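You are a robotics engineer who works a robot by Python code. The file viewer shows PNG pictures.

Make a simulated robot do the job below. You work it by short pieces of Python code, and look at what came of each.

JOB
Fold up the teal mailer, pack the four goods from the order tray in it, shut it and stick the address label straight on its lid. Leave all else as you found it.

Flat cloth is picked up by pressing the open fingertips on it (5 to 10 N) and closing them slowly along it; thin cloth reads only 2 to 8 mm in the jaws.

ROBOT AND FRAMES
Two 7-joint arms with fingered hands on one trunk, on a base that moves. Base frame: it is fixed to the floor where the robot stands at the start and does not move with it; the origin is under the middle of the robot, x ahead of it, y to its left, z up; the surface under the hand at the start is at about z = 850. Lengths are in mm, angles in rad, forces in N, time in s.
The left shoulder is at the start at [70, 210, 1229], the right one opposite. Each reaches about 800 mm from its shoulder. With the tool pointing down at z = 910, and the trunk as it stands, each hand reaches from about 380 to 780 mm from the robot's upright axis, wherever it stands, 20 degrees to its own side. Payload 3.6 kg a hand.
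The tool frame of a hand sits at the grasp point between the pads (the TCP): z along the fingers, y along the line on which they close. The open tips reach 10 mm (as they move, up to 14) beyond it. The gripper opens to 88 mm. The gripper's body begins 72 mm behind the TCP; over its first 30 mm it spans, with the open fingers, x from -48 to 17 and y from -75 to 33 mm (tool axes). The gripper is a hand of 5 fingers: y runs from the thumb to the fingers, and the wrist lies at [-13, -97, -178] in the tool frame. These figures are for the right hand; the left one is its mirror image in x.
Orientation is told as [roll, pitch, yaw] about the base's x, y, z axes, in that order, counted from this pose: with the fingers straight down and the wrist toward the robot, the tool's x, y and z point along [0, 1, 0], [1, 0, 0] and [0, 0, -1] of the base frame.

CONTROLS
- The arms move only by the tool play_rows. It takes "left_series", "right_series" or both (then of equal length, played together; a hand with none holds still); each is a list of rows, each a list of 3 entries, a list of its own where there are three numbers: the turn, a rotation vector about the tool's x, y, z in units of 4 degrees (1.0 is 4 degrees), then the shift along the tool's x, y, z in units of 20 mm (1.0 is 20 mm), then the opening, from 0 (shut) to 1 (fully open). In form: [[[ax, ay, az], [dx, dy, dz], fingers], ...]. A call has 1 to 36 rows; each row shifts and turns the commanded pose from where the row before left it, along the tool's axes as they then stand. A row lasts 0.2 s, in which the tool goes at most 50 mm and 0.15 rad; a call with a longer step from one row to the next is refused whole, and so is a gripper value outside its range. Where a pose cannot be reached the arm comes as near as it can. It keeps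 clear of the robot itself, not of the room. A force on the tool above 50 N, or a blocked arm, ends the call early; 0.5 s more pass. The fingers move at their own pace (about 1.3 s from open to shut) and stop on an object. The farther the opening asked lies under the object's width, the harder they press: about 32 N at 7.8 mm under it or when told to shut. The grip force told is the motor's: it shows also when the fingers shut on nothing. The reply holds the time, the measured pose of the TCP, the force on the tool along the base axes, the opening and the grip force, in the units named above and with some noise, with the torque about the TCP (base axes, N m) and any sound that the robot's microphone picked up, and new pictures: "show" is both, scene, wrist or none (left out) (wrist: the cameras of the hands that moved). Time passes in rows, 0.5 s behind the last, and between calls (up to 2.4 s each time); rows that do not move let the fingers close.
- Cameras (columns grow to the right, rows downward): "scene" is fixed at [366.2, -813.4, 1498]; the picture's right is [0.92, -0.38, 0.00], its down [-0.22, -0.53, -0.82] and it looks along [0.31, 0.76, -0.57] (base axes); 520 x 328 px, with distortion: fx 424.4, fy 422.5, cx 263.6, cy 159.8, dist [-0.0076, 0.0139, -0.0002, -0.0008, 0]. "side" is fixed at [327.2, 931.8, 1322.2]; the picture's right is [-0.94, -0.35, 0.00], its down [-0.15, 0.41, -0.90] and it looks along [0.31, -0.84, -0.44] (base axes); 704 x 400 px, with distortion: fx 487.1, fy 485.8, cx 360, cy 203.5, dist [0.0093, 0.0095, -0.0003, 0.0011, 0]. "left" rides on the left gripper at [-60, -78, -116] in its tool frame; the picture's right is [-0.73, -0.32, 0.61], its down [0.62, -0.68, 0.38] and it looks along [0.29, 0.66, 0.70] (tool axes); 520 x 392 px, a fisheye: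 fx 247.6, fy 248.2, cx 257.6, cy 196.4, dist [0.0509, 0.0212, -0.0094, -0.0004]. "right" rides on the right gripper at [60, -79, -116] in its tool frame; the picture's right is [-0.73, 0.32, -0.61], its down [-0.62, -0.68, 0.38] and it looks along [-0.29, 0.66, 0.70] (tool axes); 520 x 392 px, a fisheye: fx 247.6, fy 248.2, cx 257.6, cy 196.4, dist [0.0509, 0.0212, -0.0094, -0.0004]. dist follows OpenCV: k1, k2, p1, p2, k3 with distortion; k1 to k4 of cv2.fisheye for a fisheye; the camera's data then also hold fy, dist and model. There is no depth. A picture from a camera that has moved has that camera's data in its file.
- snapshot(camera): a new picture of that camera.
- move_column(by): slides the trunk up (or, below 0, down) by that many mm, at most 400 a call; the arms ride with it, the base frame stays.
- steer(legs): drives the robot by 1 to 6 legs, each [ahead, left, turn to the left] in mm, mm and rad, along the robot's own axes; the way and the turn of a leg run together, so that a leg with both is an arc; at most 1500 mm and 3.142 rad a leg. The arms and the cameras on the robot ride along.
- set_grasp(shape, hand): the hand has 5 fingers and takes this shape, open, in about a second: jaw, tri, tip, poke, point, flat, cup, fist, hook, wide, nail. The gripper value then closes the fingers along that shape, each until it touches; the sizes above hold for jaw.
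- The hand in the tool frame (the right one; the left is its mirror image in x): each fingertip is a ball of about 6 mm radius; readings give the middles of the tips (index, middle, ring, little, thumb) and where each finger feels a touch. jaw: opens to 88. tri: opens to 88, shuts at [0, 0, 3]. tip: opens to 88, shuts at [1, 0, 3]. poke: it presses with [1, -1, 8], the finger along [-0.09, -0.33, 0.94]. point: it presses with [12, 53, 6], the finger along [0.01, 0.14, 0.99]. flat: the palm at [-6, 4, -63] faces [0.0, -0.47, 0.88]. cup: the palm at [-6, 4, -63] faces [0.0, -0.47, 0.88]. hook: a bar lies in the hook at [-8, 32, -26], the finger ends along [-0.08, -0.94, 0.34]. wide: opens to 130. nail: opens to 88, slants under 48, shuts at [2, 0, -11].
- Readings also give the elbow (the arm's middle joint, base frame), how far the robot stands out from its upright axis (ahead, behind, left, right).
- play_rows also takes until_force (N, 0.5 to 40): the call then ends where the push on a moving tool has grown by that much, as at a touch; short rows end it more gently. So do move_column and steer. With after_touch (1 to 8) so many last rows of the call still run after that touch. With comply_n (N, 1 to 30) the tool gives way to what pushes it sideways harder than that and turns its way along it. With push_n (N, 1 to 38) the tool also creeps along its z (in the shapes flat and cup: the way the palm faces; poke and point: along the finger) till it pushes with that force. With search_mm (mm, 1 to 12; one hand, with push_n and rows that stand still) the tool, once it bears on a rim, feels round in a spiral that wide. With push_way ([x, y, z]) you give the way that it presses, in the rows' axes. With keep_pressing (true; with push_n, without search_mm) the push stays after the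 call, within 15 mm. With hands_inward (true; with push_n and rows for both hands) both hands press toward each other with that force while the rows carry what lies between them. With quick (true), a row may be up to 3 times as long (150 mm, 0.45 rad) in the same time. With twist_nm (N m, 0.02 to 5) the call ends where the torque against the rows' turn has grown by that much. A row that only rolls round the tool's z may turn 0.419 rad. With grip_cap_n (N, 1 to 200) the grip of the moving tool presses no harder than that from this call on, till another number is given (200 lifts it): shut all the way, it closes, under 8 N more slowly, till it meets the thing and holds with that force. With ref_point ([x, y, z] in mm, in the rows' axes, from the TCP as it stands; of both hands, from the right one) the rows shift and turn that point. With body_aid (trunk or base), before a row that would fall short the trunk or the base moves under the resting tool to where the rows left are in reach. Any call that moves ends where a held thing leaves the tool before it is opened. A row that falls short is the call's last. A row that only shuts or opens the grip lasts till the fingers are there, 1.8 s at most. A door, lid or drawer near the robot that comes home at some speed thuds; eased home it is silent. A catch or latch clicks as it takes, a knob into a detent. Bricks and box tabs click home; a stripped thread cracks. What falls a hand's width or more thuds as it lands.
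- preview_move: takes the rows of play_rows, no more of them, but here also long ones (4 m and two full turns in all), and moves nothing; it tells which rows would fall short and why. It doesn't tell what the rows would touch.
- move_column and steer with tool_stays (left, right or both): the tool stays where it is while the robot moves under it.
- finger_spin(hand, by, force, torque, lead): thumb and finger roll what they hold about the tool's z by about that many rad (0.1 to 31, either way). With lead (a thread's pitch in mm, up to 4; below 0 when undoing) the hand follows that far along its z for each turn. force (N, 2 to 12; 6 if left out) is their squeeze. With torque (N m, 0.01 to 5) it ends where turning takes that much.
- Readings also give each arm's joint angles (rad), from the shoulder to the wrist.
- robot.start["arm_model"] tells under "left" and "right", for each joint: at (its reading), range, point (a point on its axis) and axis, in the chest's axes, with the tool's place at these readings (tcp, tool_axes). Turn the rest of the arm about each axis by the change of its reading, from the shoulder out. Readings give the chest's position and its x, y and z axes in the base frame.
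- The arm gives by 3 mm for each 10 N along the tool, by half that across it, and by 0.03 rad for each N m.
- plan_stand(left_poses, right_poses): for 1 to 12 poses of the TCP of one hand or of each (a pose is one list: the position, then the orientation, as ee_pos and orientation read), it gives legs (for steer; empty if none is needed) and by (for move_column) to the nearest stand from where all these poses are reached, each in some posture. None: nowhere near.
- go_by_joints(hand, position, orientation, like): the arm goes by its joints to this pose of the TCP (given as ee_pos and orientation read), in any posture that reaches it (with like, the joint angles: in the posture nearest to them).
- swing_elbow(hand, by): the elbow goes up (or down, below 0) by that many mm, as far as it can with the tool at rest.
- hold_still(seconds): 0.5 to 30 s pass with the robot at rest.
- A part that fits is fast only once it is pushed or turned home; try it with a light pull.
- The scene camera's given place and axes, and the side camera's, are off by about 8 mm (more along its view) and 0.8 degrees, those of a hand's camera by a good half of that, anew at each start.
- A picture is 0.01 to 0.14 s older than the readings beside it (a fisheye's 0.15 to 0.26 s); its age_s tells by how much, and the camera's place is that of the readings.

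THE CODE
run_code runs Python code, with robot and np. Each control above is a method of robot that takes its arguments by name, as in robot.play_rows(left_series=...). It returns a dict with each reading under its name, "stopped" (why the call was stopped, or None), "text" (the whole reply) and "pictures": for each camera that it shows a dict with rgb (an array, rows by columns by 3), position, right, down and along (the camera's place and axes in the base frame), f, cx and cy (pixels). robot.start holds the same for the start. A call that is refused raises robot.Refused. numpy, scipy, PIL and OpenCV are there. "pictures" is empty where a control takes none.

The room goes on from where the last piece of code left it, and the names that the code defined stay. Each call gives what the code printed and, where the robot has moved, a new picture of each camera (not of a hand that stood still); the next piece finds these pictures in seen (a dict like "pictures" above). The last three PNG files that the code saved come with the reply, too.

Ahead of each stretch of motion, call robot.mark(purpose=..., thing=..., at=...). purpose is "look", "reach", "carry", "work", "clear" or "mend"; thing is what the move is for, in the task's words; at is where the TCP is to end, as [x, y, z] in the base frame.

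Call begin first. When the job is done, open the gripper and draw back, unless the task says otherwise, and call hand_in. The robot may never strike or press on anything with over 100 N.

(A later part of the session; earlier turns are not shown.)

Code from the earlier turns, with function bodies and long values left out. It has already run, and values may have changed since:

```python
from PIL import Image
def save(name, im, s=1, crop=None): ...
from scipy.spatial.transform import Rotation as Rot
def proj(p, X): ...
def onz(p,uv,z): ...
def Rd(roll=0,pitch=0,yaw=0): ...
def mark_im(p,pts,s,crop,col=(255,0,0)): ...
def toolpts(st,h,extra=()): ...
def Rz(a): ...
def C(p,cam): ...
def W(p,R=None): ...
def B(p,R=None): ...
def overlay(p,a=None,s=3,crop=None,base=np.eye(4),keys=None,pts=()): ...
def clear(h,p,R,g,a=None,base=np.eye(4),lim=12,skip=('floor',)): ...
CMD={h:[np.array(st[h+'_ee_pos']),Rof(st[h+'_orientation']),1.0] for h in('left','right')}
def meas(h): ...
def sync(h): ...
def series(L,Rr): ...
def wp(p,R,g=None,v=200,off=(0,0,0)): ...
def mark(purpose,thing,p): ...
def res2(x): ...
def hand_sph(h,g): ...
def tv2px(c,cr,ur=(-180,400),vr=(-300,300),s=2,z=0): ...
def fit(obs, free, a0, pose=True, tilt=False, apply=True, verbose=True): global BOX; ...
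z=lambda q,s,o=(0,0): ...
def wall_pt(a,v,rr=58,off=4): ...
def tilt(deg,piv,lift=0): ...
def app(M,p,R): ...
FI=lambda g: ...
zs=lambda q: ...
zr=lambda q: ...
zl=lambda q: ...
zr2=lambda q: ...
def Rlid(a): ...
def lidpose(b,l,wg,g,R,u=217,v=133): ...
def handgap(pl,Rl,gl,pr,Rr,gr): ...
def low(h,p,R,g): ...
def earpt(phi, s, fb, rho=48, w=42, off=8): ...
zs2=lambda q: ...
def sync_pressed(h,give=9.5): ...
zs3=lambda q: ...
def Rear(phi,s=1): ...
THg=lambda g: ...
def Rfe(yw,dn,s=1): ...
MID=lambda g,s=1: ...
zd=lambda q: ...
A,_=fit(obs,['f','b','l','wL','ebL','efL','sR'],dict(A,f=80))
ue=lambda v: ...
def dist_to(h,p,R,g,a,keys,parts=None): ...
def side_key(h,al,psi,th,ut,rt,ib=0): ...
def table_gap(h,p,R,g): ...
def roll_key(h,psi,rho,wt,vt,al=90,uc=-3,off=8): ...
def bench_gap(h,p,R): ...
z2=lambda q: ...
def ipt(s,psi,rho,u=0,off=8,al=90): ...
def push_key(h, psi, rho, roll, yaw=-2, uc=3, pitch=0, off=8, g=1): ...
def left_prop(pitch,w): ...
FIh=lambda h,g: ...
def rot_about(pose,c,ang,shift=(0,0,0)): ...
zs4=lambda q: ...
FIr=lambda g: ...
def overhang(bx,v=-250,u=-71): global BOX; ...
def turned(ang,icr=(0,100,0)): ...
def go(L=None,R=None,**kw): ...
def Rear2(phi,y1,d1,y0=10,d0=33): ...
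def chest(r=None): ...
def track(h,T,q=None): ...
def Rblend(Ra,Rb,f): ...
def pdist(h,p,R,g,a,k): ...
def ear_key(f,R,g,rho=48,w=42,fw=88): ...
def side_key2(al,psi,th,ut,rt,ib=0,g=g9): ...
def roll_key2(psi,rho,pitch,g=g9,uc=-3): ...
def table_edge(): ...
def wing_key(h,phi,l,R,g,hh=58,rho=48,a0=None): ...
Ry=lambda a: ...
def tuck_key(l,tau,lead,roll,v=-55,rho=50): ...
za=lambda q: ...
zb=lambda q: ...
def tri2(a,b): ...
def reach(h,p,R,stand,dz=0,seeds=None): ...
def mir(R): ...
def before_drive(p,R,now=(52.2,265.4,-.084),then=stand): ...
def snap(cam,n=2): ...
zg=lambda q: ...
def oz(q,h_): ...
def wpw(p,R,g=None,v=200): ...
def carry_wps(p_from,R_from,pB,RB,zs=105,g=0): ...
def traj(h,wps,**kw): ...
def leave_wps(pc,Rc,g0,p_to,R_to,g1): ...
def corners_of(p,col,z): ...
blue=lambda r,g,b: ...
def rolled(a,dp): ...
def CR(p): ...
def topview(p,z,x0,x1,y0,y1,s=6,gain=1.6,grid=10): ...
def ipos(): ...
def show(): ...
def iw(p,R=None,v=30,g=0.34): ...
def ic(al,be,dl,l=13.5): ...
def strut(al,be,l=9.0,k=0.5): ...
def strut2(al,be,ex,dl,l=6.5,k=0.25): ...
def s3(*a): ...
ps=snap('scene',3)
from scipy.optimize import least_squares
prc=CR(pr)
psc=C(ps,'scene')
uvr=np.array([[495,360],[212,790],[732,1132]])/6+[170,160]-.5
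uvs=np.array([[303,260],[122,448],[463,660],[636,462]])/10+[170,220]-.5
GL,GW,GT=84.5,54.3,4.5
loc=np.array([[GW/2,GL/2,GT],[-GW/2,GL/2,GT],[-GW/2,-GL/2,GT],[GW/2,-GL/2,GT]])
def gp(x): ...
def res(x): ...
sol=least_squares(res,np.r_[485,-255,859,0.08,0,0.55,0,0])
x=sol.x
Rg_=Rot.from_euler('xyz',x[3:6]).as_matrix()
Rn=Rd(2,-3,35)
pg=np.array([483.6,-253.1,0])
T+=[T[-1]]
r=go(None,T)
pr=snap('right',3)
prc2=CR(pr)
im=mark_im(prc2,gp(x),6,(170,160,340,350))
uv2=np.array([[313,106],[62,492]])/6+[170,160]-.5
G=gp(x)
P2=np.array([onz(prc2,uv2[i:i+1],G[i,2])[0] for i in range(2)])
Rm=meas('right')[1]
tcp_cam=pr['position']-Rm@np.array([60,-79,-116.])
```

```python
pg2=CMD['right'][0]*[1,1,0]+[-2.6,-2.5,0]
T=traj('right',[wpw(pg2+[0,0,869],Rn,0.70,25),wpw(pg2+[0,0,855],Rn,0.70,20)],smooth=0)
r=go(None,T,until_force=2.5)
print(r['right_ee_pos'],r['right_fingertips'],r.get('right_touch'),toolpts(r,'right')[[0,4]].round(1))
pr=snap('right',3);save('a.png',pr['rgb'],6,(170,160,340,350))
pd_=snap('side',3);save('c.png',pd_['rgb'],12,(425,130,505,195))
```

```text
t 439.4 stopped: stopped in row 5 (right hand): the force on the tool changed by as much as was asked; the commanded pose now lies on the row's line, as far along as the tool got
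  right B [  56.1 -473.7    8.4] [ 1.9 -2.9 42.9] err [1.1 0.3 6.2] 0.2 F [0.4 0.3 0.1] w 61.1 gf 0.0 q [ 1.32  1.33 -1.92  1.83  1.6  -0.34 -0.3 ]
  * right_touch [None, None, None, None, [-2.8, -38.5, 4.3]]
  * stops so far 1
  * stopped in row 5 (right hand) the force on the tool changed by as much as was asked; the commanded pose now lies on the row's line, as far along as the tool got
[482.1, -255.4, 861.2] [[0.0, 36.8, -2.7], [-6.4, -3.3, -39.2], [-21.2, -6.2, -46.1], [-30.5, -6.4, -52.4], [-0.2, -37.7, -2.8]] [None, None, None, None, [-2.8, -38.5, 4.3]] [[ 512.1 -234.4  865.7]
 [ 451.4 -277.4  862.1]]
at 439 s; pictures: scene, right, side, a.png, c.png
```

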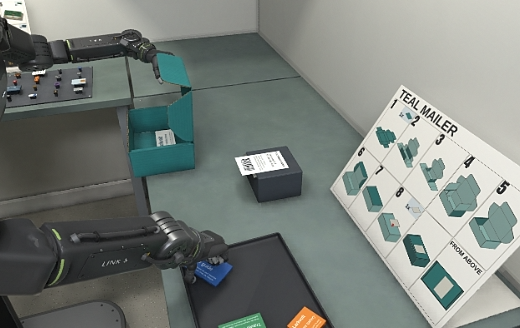

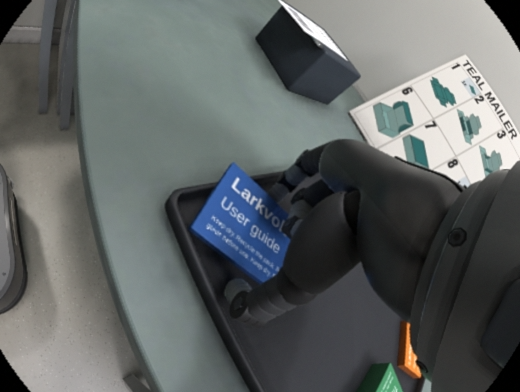

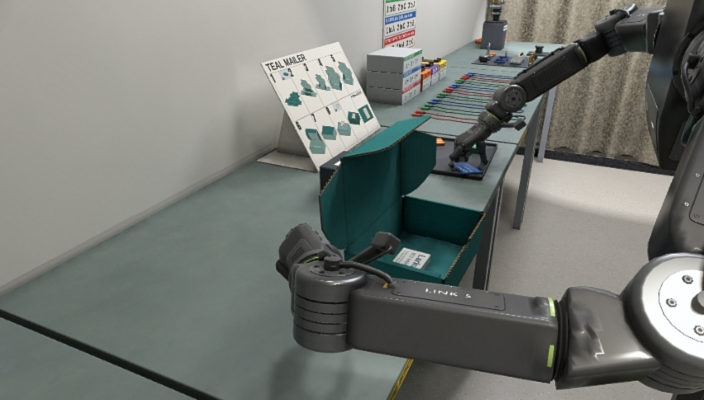

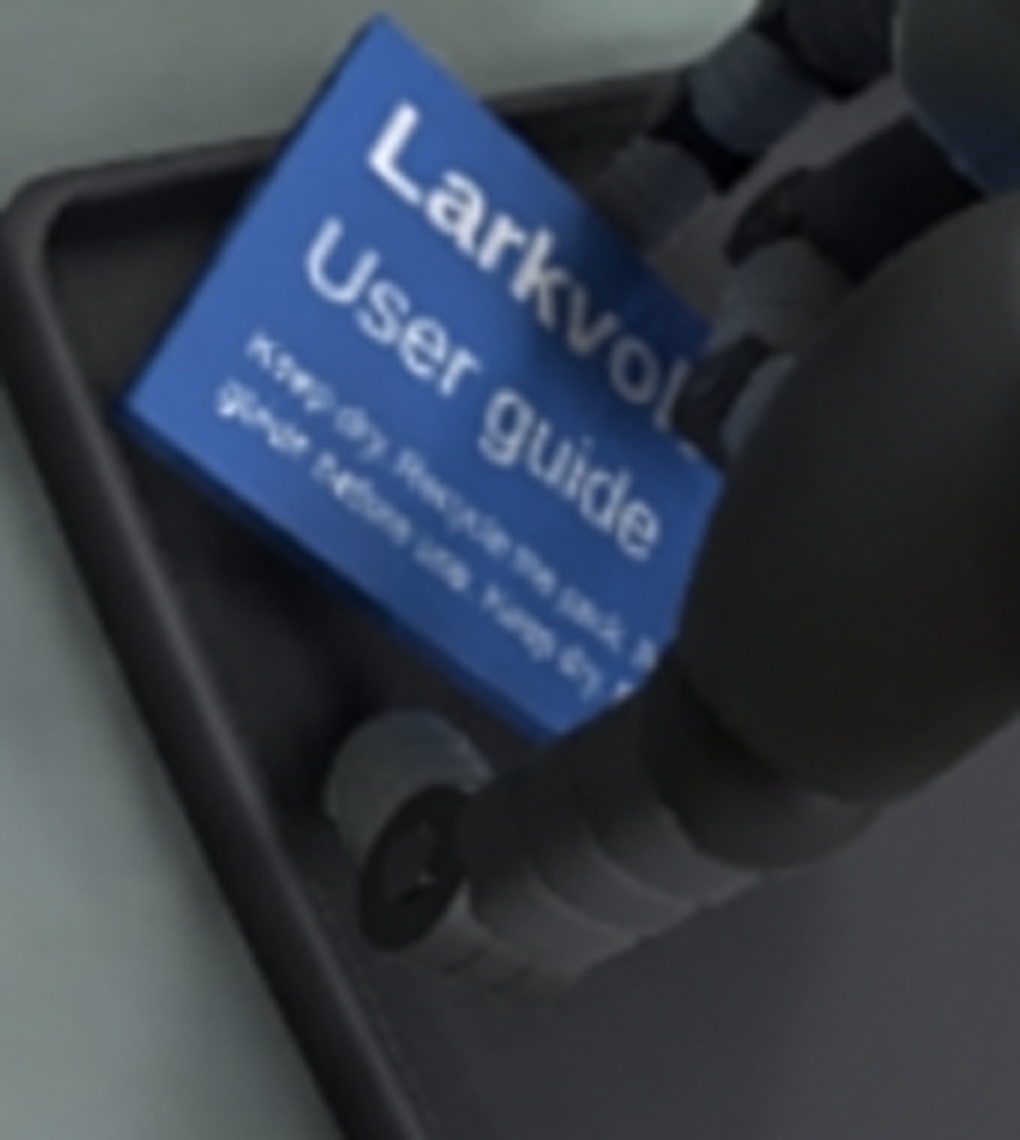

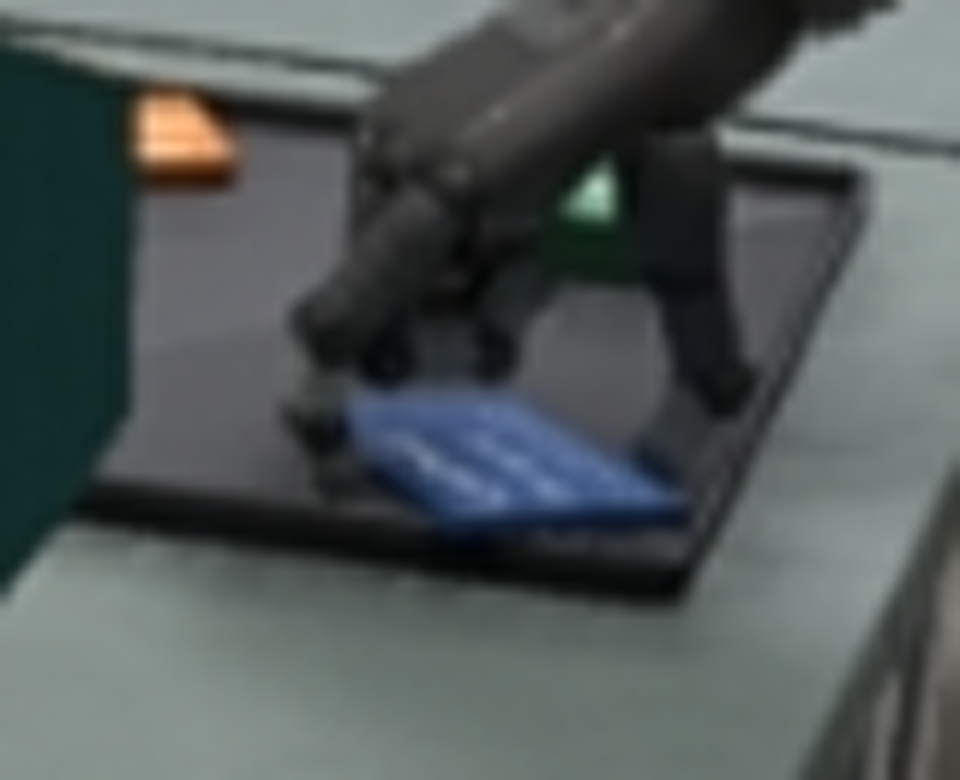

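```python
sync('right');p0,Rm,_=CMD['right'];ax=Rz(np.radians(35))@[1,0,0]
Rn=Rd(1.9,-1.6,35)
p1=p0+1.7*ax+[0,0,-4.2];p2=p1+[0,0,-2.3]
T=[[p1,Rn,0.65],[p1,Rn,0.65],[p2,Rn,0.54]]+[[p2,Rn,0.54]]*3
r=go(None,T,grip_cap_n=4)
print(r['right_ee_pos'],r['right_fingertips'],r.get('right_touch'),toolpts(r,'right')[[0,4]].round(1))
pr=snap('right',3);save('a.png',pr['rgb'],6,(170,160,340,350))
```

```text
t 441.2 stopped: None
  right B [  58.5 -472.1    3.5] [ 1.7 -1.4 42.5] err [1.2 0.4 1.6] 0.5 F [0.3 0.  6.7] w 57.0 gf 4.0 q [ 1.32  1.31 -1.93  1.82  1.54 -0.36 -0.23]
  * left_mean force [-0.05, 0.03, 0.3]
  * right_mean force [-1.04, -0.57, 8.36]
  * right_touch [[1.4, 26.8, -5.3], None, None, None, [-3.4, -31.8, 1.0]]
  * stops so far 1
[484.7, -254.2, 856.3] [[-0.1, 31.8, -5.4], [-7.1, -2.5, -46.9], [-21.6, -4.8, -52.1], [-30.3, -6.6, -56.1], [0.7, -33.7, -6.0]] [[1.4, 26.8, -5.3], None, None, None, [-3.4, -31.8, 1.0]] [[ 510.9 -236.4  862.5]
 [ 456.6 -273.   861.5]]
at 441 s; pictures: scene, right, side, a.png
```

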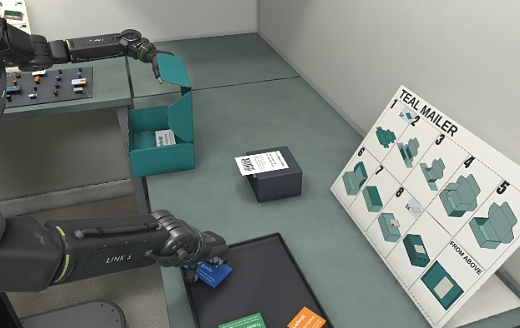

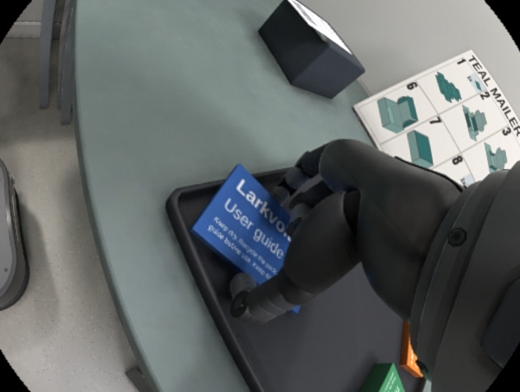

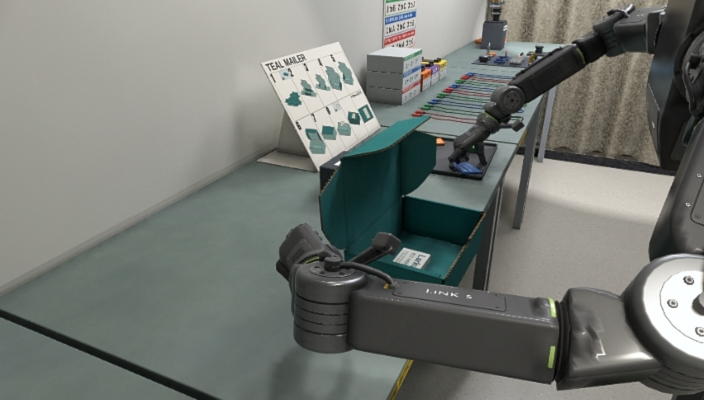

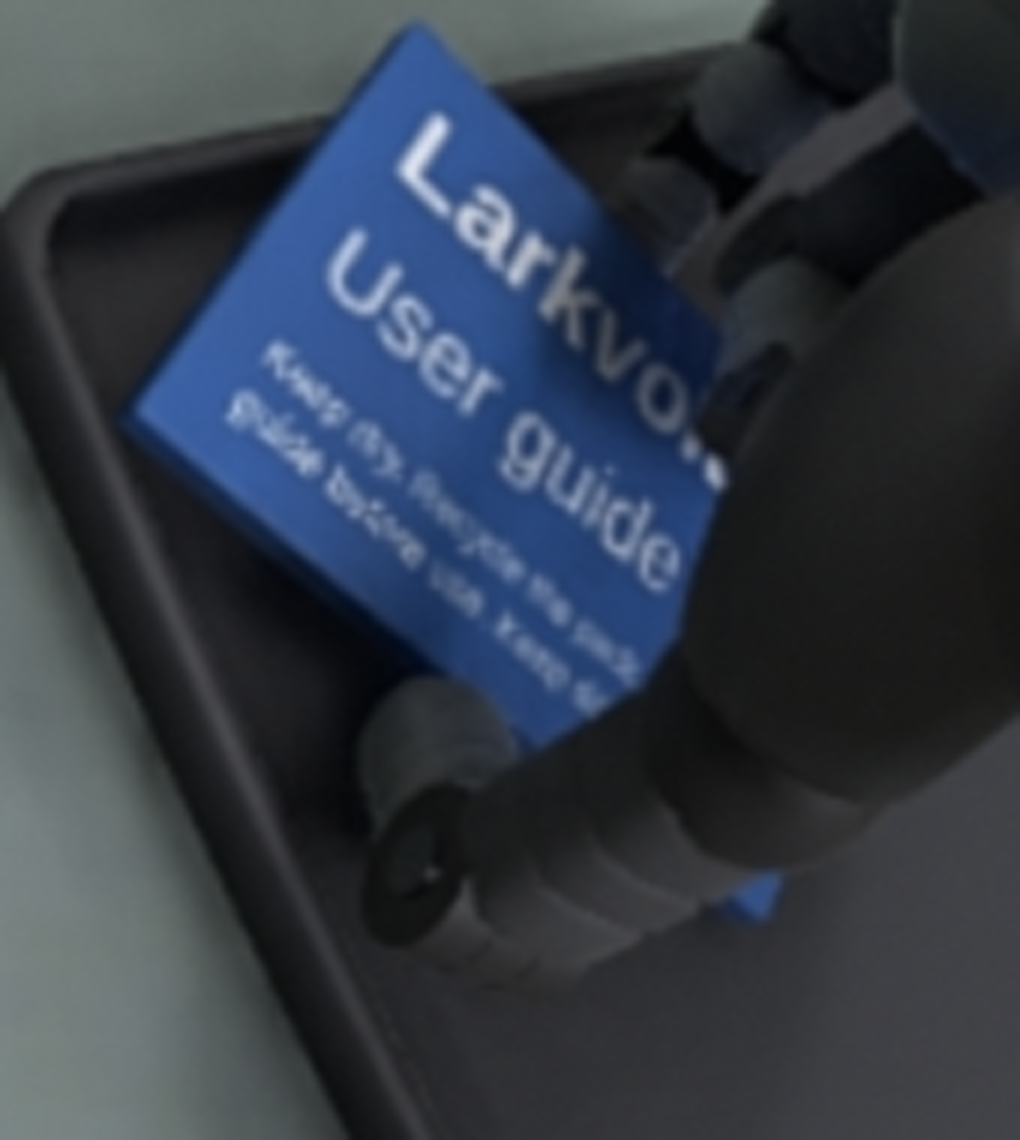

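```python
p0=CMD['right'][0]
mark('carry','user guide',W((0,-55,8)))
T=traj('right',[wpw(p0+[0,0,6],Rn,0.54,25),wpw(p0+[0,0,32],Rn,0.54,60)],smooth=.4)
r=go(None,T)
print(r['right_ee_pos'],r['right_fingertips'],r.get('right_touch'),toolpts(r,'right')[[0,4]].round(1))
pr=snap('right',2);save('a.png',pr['rgb'],6,(170,160,340,350))
ps=snap('scene',3);psc=C(ps,'scene');pd_=snap('side',3);pdc=C(pd_,'side')
Image.fromarray(overlay(psc,A,8,(115,85,215,190),keys=[])).save('b.png')
Image.fromarray(overlay(pdc,A,8,(350,195,490,300),keys=[])).save('c.png')
```

```text
t 442.7 stopped: None
  right B [  56.6 -472.4   33.3] [ 1.9 -1.7 42.3] err [-0.7  0.1 -0.6] 0.5 F [-0.6  0.3 -0.2] w 56.1 gf 4.1 q [ 1.37  1.37 -1.89  1.89  1.54 -0.43 -0.22]
  * right_touch [[-0.6, 27.7, -6.0], None, None, None, [0.4, -26.8, -7.1]]
  * stops so far 1
[482.8, -254.2, 886.1] [[0.1, 32.2, -5.4], [-7.1, -2.5, -46.9], [-21.6, -4.8, -52.1], [-30.3, -6.6, -56.1], [1.5, -33.0, -5.7]] [[-0.6, 27.7, -6.0], None, None, None, [0.4, -26.8, -7.1]] [[ 509.2 -236.1  892.4]
 [ 454.8 -271.9  890.9]]
at 443 s; pictures: scene, right, side, a.png, b.png, c.png
```

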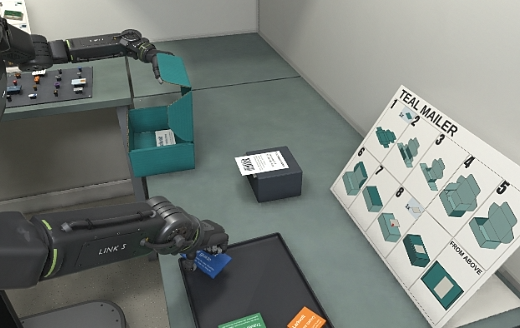

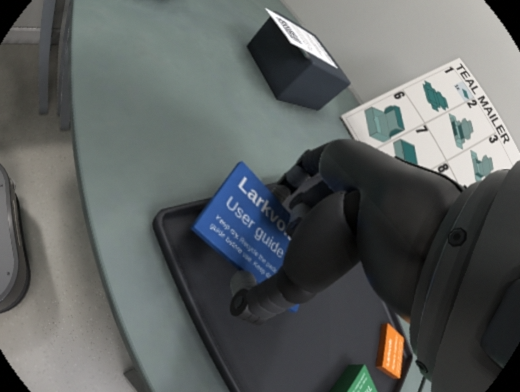

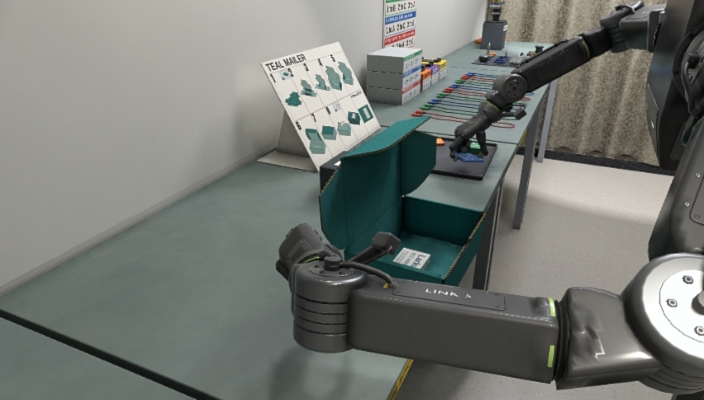

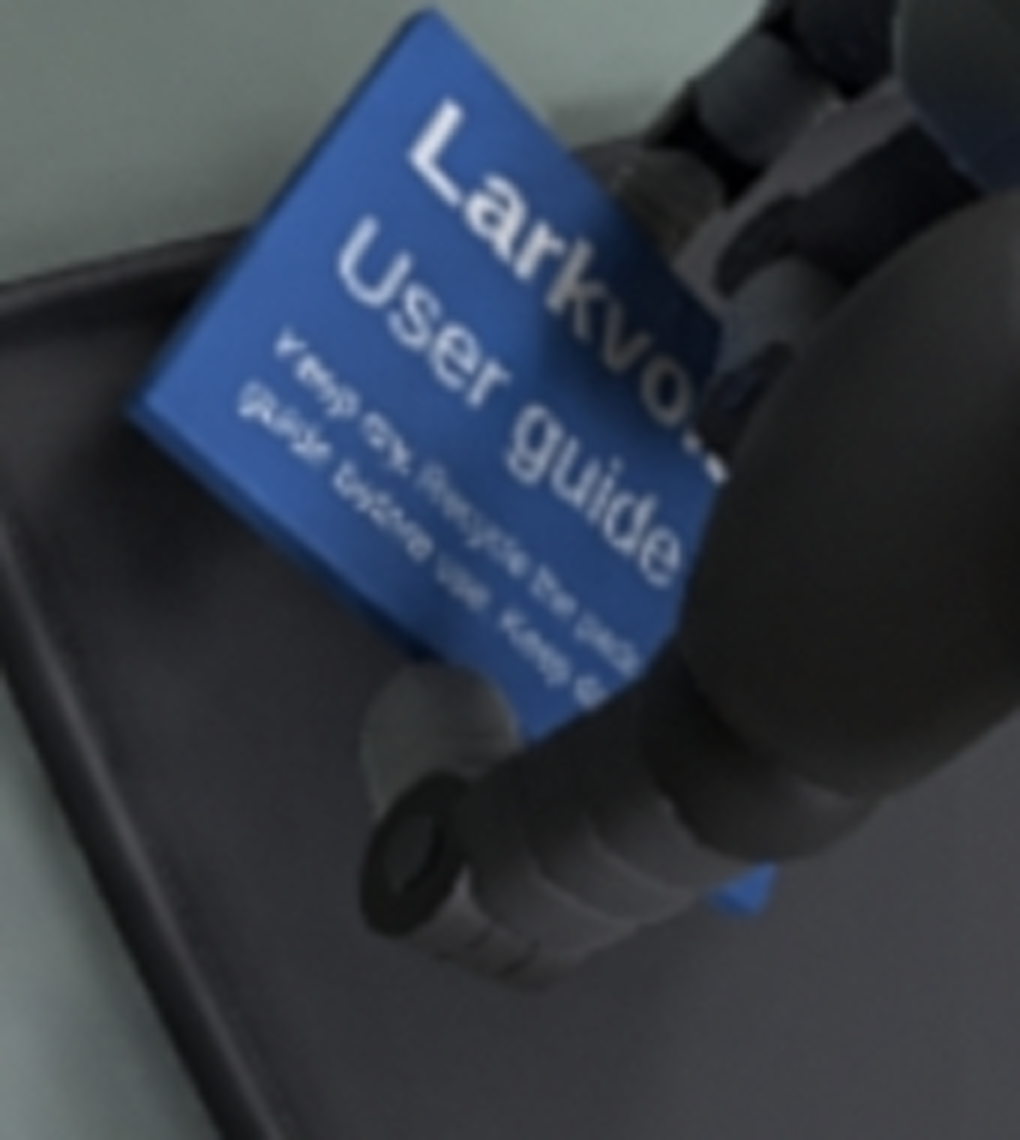

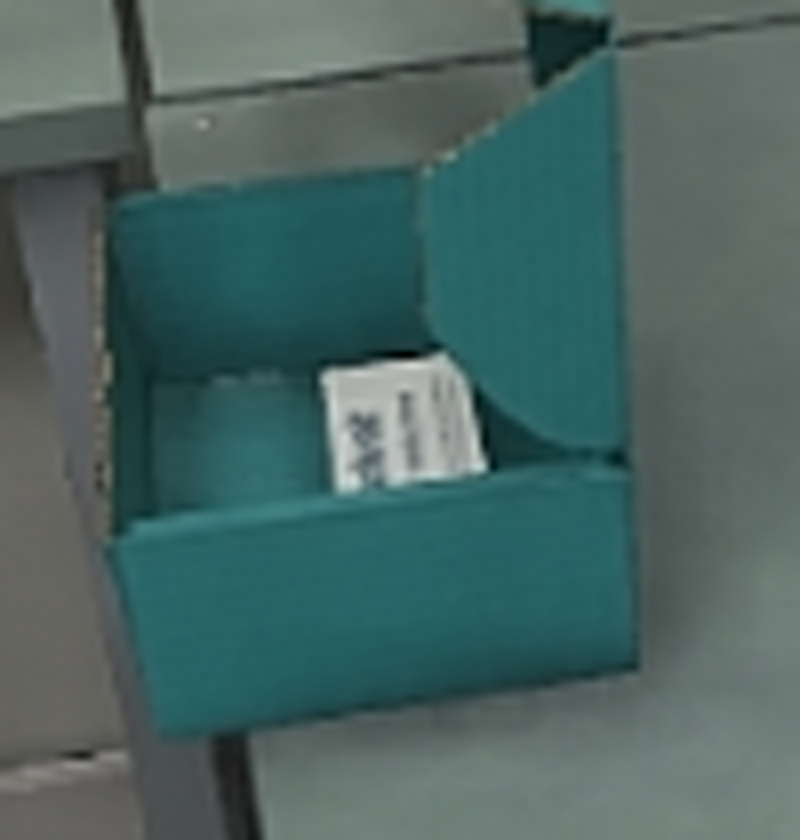

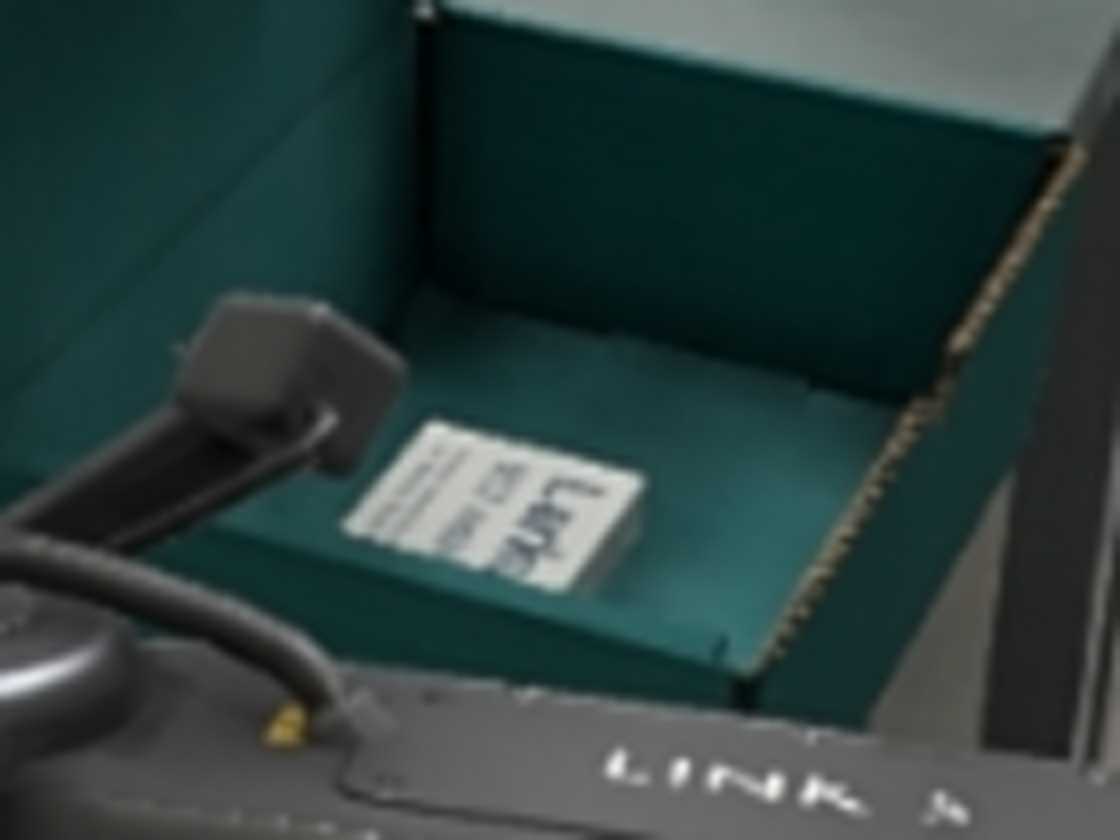

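```python
print(B(onz(pdc,np.array([[432,422],[643,475]])/8+[350,195]-.5,868.8)).round(1),B(onz(psc,np.array([[322,370],[445,355]])/8+[115,85]-.5,868.8)).round(1))
print(A)
p0,R0_,g0=CMD['right']
def carry2(p_from,R_from,pB,RB,zs,g):
    Rw=W((0,0,0),RB)[1]
    return [wpw(p_from*[1,1,0]+[-38,60,852.8+zs-22],Rblend(R_from,Rw,.35),g,200),(W((-42,-225,zs+4)),Rblend(R_from,Rw,.85),g,238),wp((-40,-90,zs+2),RB,g,238),wp((pB[0]-14,pB[1]-6,zs-14),RB,g,190),wp((pB[0],pB[1],pB[2]+16),RB,g,130)]
for roll in (0,3):
    RB=Rd(roll,0,2);pB=np.array([10,26,14.])
    T=traj('right',carry2(p0,R0_,pB,RB,108,0.54)+[wp(pB,RB,0.54,60)])
    print(roll,len(T),robot.preview_move(**series(None,T))['text'][:200],track('right',T)[-1])
```

```text
[[ 35.6 -27.8  16. ]
 [-14.6 -29.5  16. ]] [[-17.   79.6  16. ]
 [ 28.   80.   16. ]]
{'f': 86, 'b': 89, 'l': -1.5, 'wL': 1, 'sR': 90, 'ebL': 90, 'efL': 90, 'sL': 89, 'iL': 180, 'ebR': 90, 'efR': 90, 'iR': 180, 'wR': 62, 't': 75}
0 18 every row is in reach
right fingertips at the last pose, as now bent (base frame): [[537.0, 242.0, 874.0], [502.0, 239.0, 914.0], [498.0, 225.0, 920.0], [496.0, 216.0, 925.0], [473.0, 250.0, 874.0]] (array([ 1.47, -0.37, -2.1 ,  1.27,  0.95, -1.25,  1.98]), np.float64(0.12113619183983745))
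3 18 every row is in reach
right fingertips at the last pose, as now bent (base frame): [[537.0, 242.0, 874.0], [501.0, 236.0, 914.0], [498.0, 222.0, 919.0], [496.0, 213.0, 923.0], [473.0, 250.0, 874.0]] (array([ 1.51, -0.36, -2.14,  1.32,  0.95, -1.19,  2.05]), np.float64(0.07459229598242088))
at 443 s; pictures: scene, side
```

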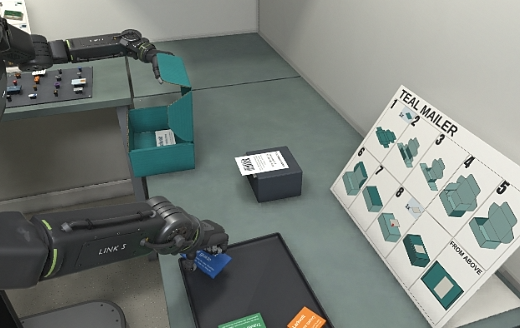

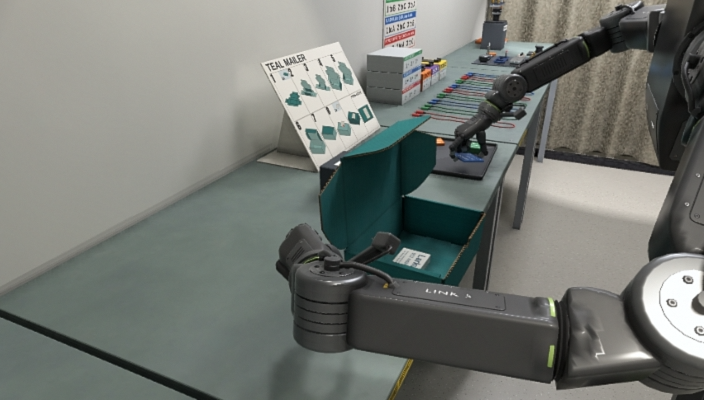

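```python
RB=Rd(2,1,4);pB=np.array([9,21,19.])
T=traj('right',carry2(p0,R0_,pB,RB,108,0.54))
ok=True
for p,R,g in T[6:]+[[*W(pB-[0,0,6],RB),.54]]:
    c=clear('right',*B(p,R),0.72,A,lim=14);print(B(p).round(0),c)
    if any(v[1]<3 for v in c.values()): ok=False
if ok:
    r=go(None,T);print(r['right_fingertips'],r.get('right_touch'))
    pr=snap('right',2);save('a.png',pr['rgb'],2)
```

```text
[ -39. -231.  111.] {}
[ -41. -185.  111.] {}
[ -41. -139.  111.] {'wR': ('middle', 8.8)}
[-39. -94. 110.] {}
[-29. -57. 105.] {}
[-18. -23. 100.] {}
[-7.  9. 93.] {}
[ 0. 17. 72.] {}
[ 6. 20. 49.] {}
[ 9. 21. 35.] {'back': ('ring', 13.7)}
[ 9. 21. 13.] {'back': ('ring', 13.4)}
t 447.2 stopped: None
  right B [ 9.7 19.5 33.6] [2.1 0.9 3.8] err [ 0.7 -1.5 -1.4] 0.3 F [ 1.1 -0.4  0. ] w 56.1 gf 4.1 q [ 1.33 -0.21 -1.85  1.41  0.72 -1.4   1.84]
  * right_touch [[-0.4, 27.3, -5.8], None, None, None, [0.5, -28.5, -7.4]]
  * stops so far 1
[[0.6, 30.8, -5.2], [-7.1, -2.5, -46.9], [-20.4, -4.2, -52.5], [-30.3, -6.6, -56.1], [1.5, -33.0, -5.7]] [[-0.4, 27.3, -5.8], None, None, None, [0.5, -28.5, -7.4]]
at 447 s; pictures: scene, right, side, a.png
```

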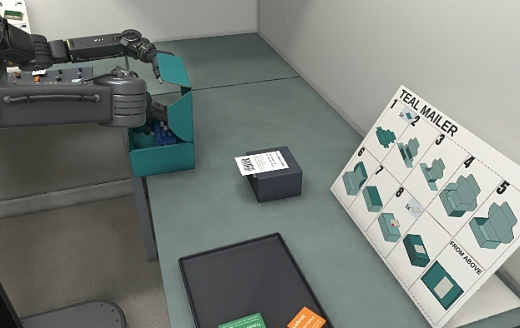

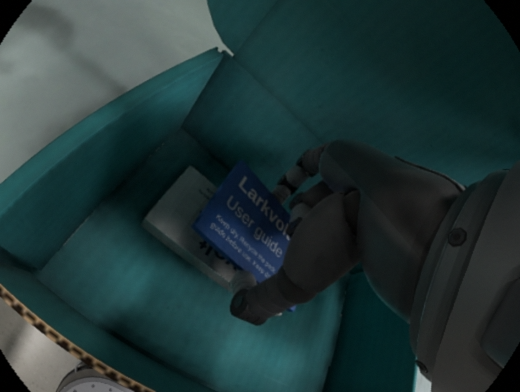

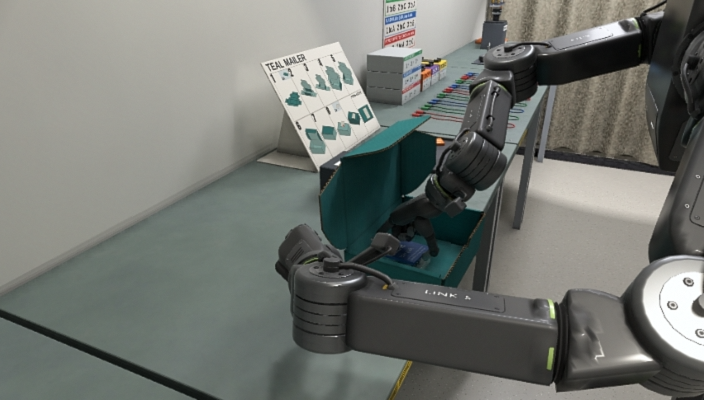

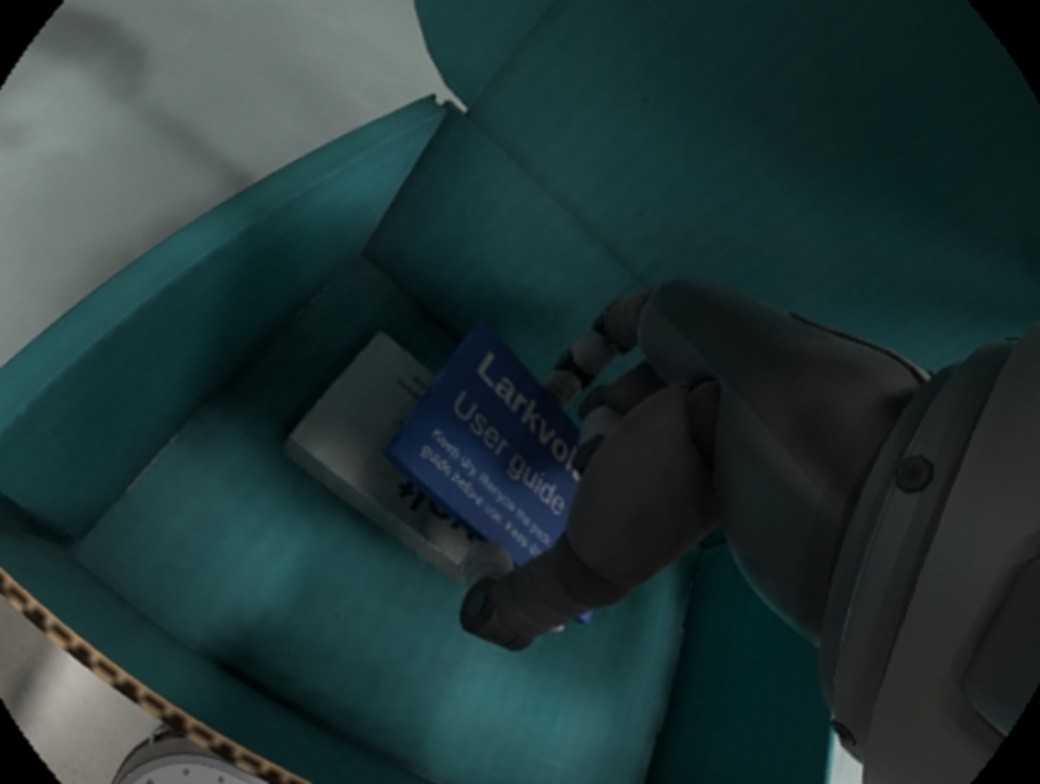

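```python
T=traj('right',[wp([8.5,22,20],RB,0.54,25),wp([8.5,22,6],RB,0.54,15)],smooth=0)
r=go(None,T,until_force=1.8);print(r['right_fingertips'],r.get('right_touch'))
sync('right')
pr=snap('right',2);save('a.png',np.clip(pr['rgb']*1.8,0,255).astype(np.uint8),2)
for pB_,RB_ in [((-5,-58,11),Rd(0,0,0)),((-12,-58,11),Rd(0,0,0)),((-5,-58,11),Rd(-8,0,0)),((-8,-55,11),Rd(0,0,10)),((-8,-55,11),Rd(0,0,-10))]:
    print(pB_,[clear('right',np.array(pB_)+[0,0,dz],RB_,1.0,A,lim=14) for dz in (0,40,80)])
```

```text
t 449.8 stopped: stopped in row 8 (right hand): the force on the tool changed by as much as was asked; the commanded pose now lies on the row's line, as far along as the tool got
  right B [10.7 22.1  8.5] [2.1 1.  3.8] err [2.2 0.1 2.5] 0.3 F [-1.  -0.4  0.2] w 55.9 gf 4.4 q [ 1.2  -0.21 -1.79  1.34  0.59 -1.41  1.78]
  * right_touch [[-0.3, 27.4, -6.9], None, None, None, [0.2, -27.5, -7.5]]
  * stops so far 1
  * stopped in row 8 (right hand) the force on the tool changed by as much as was asked; the commanded pose now lies on the row's line, as far along as the tool got
[[0.6, 30.8, -5.2], [-7.1, -2.5, -46.9], [-20.4, -4.2, -52.5], [-30.3, -6.6, -56.1], [1.2, -33.0, -6.7]] [[-0.3, 27.4, -6.9], None, None, None, [0.2, -27.5, -7.5]]
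(-5, -58, 11) [{'ebR': ('little', 11.5), 'sR': ('little', 13.1), 'stR': ('palm', 5.3), 'iR': ('little', 4.1)}, {'stR': ('little', 9.7), 'iR': ('little', 8.8)}, {}]
(-12, -58, 11) [{'front': ('thumb', 9.4), 'ebR': ('little', 11.8), 'sR': ('little', 13.1), 'stR': ('palm', 5.3), 'iR': ('little', 4.1)}, {'front': ('thumb', 12.2), 'stR': ('little', 9.7), 'iR': ('little', 8.8)}, {}]
(-5, -58, 11) [{'iR': ('little', 11.7)}, {'stR': ('little', 13.4), 'iR': ('little', 11.7)}, {}]
(-8, -55, 11) [{'stR': ('palm', 10.4), 'iR': ('palm', 9.8)}, {}, {}]
(-8, -55, 11) [{'ebR': ('little', 10.4), 'sR': ('little', 13.3), 'stR': ('little', 5.6), 'iR': ('little', 4.3)}, {'ebR': ('little', 10.4), 'sR': ('little', 13.3), 'stR': ('little', 6.3), 'iR': ('little', 4.3)}, {}]
at 450 s; pictures: scene, right, side, a.png
```

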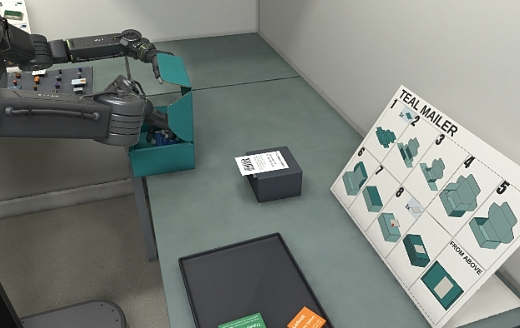

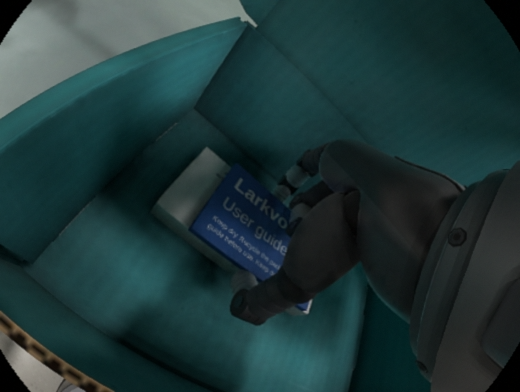

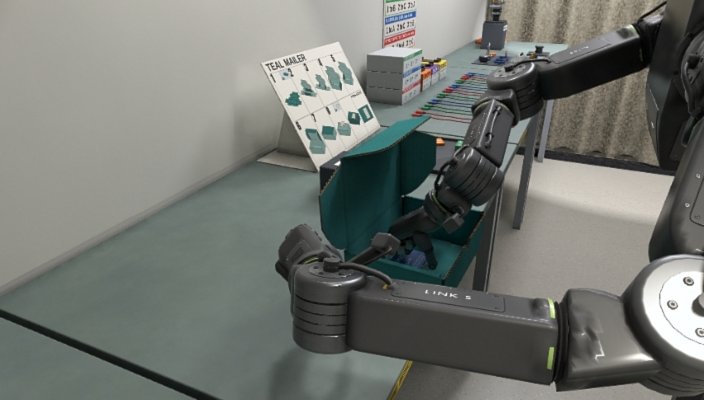

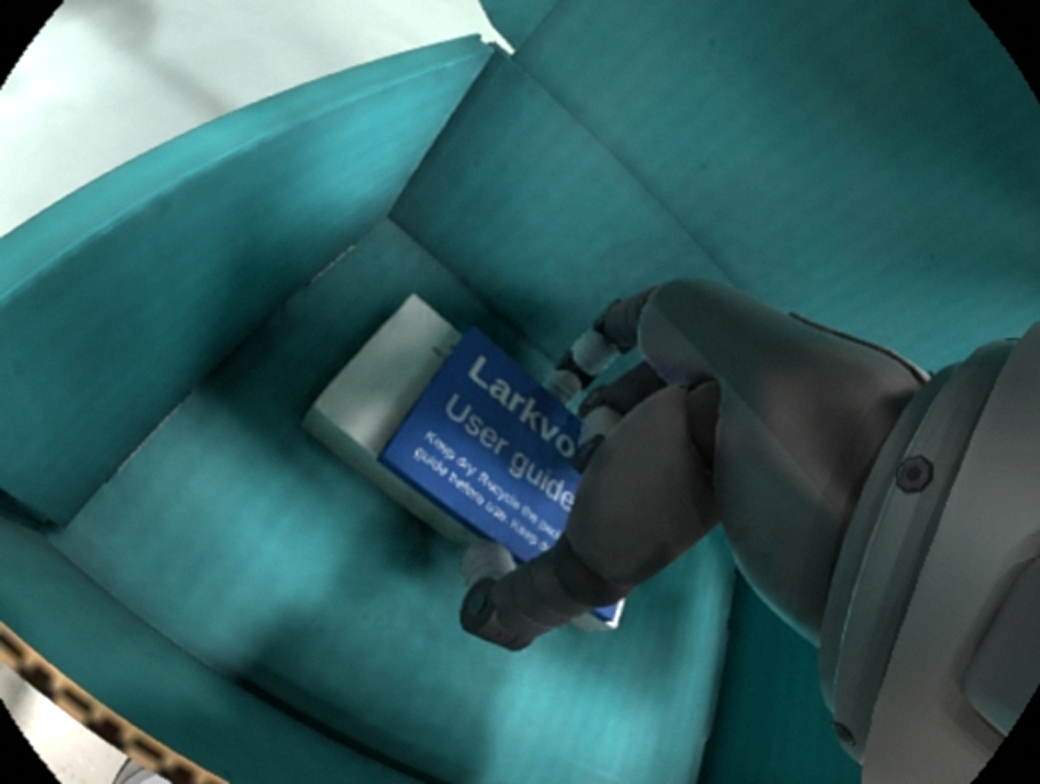

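```python
pc,Rc=B(*meas('right'))
pch=np.array([501,-423.5,903.]);Rch=Rd(0,0,-2.5)
mark('clear','user guide',W((-42,-135,106)))
wps=[wp(pc+[0,0,4],Rc,0.76,15)]+leave_wps(pc+[0,0,3],Rc,0.76,pch,Rch,0.95)[1:]
T=traj('right',wps)
for p,R,g in T[:14]: 
    c=clear('right',*B(p,R),0.76,A,lim=10)
    if c: print(B(p).round(0),c)
print(len(T))
r=go(None,T)
mark('reach','charger',[501,-423.5,864])
LAST=robot.set_grasp(shape='jaw',hand='right');CMD['right'][2]=1.0
pr=snap('right',3);prc=CR(pr);save('a.png',pr['rgb'],2)
Image.fromarray(topview(prc,873,430,680,-500,-350,4,1.3)).save('b.png')
Image.fromarray(topview(prc,864,430,680,-500,-350,4,1.6)).save('c.png')
```

```text
[ -38. -144.  106.] {'wR': ('index', 7.2)}
21
t 455.1 stopped: None
  right B [  99.6 -638.    51.3] [ 0.1 -0.3  5.3] err [ 2.1 -0.3  1.1] 0.3 F [0.2 0.  0. ] w 79.4 gf 0.2 q [ 1.68  1.46 -2.16  1.65  1.31 -0.45  0.35]
  * stops so far 1
at 456 s; pictures: scene, right, side, a.png, b.png, c.png
```

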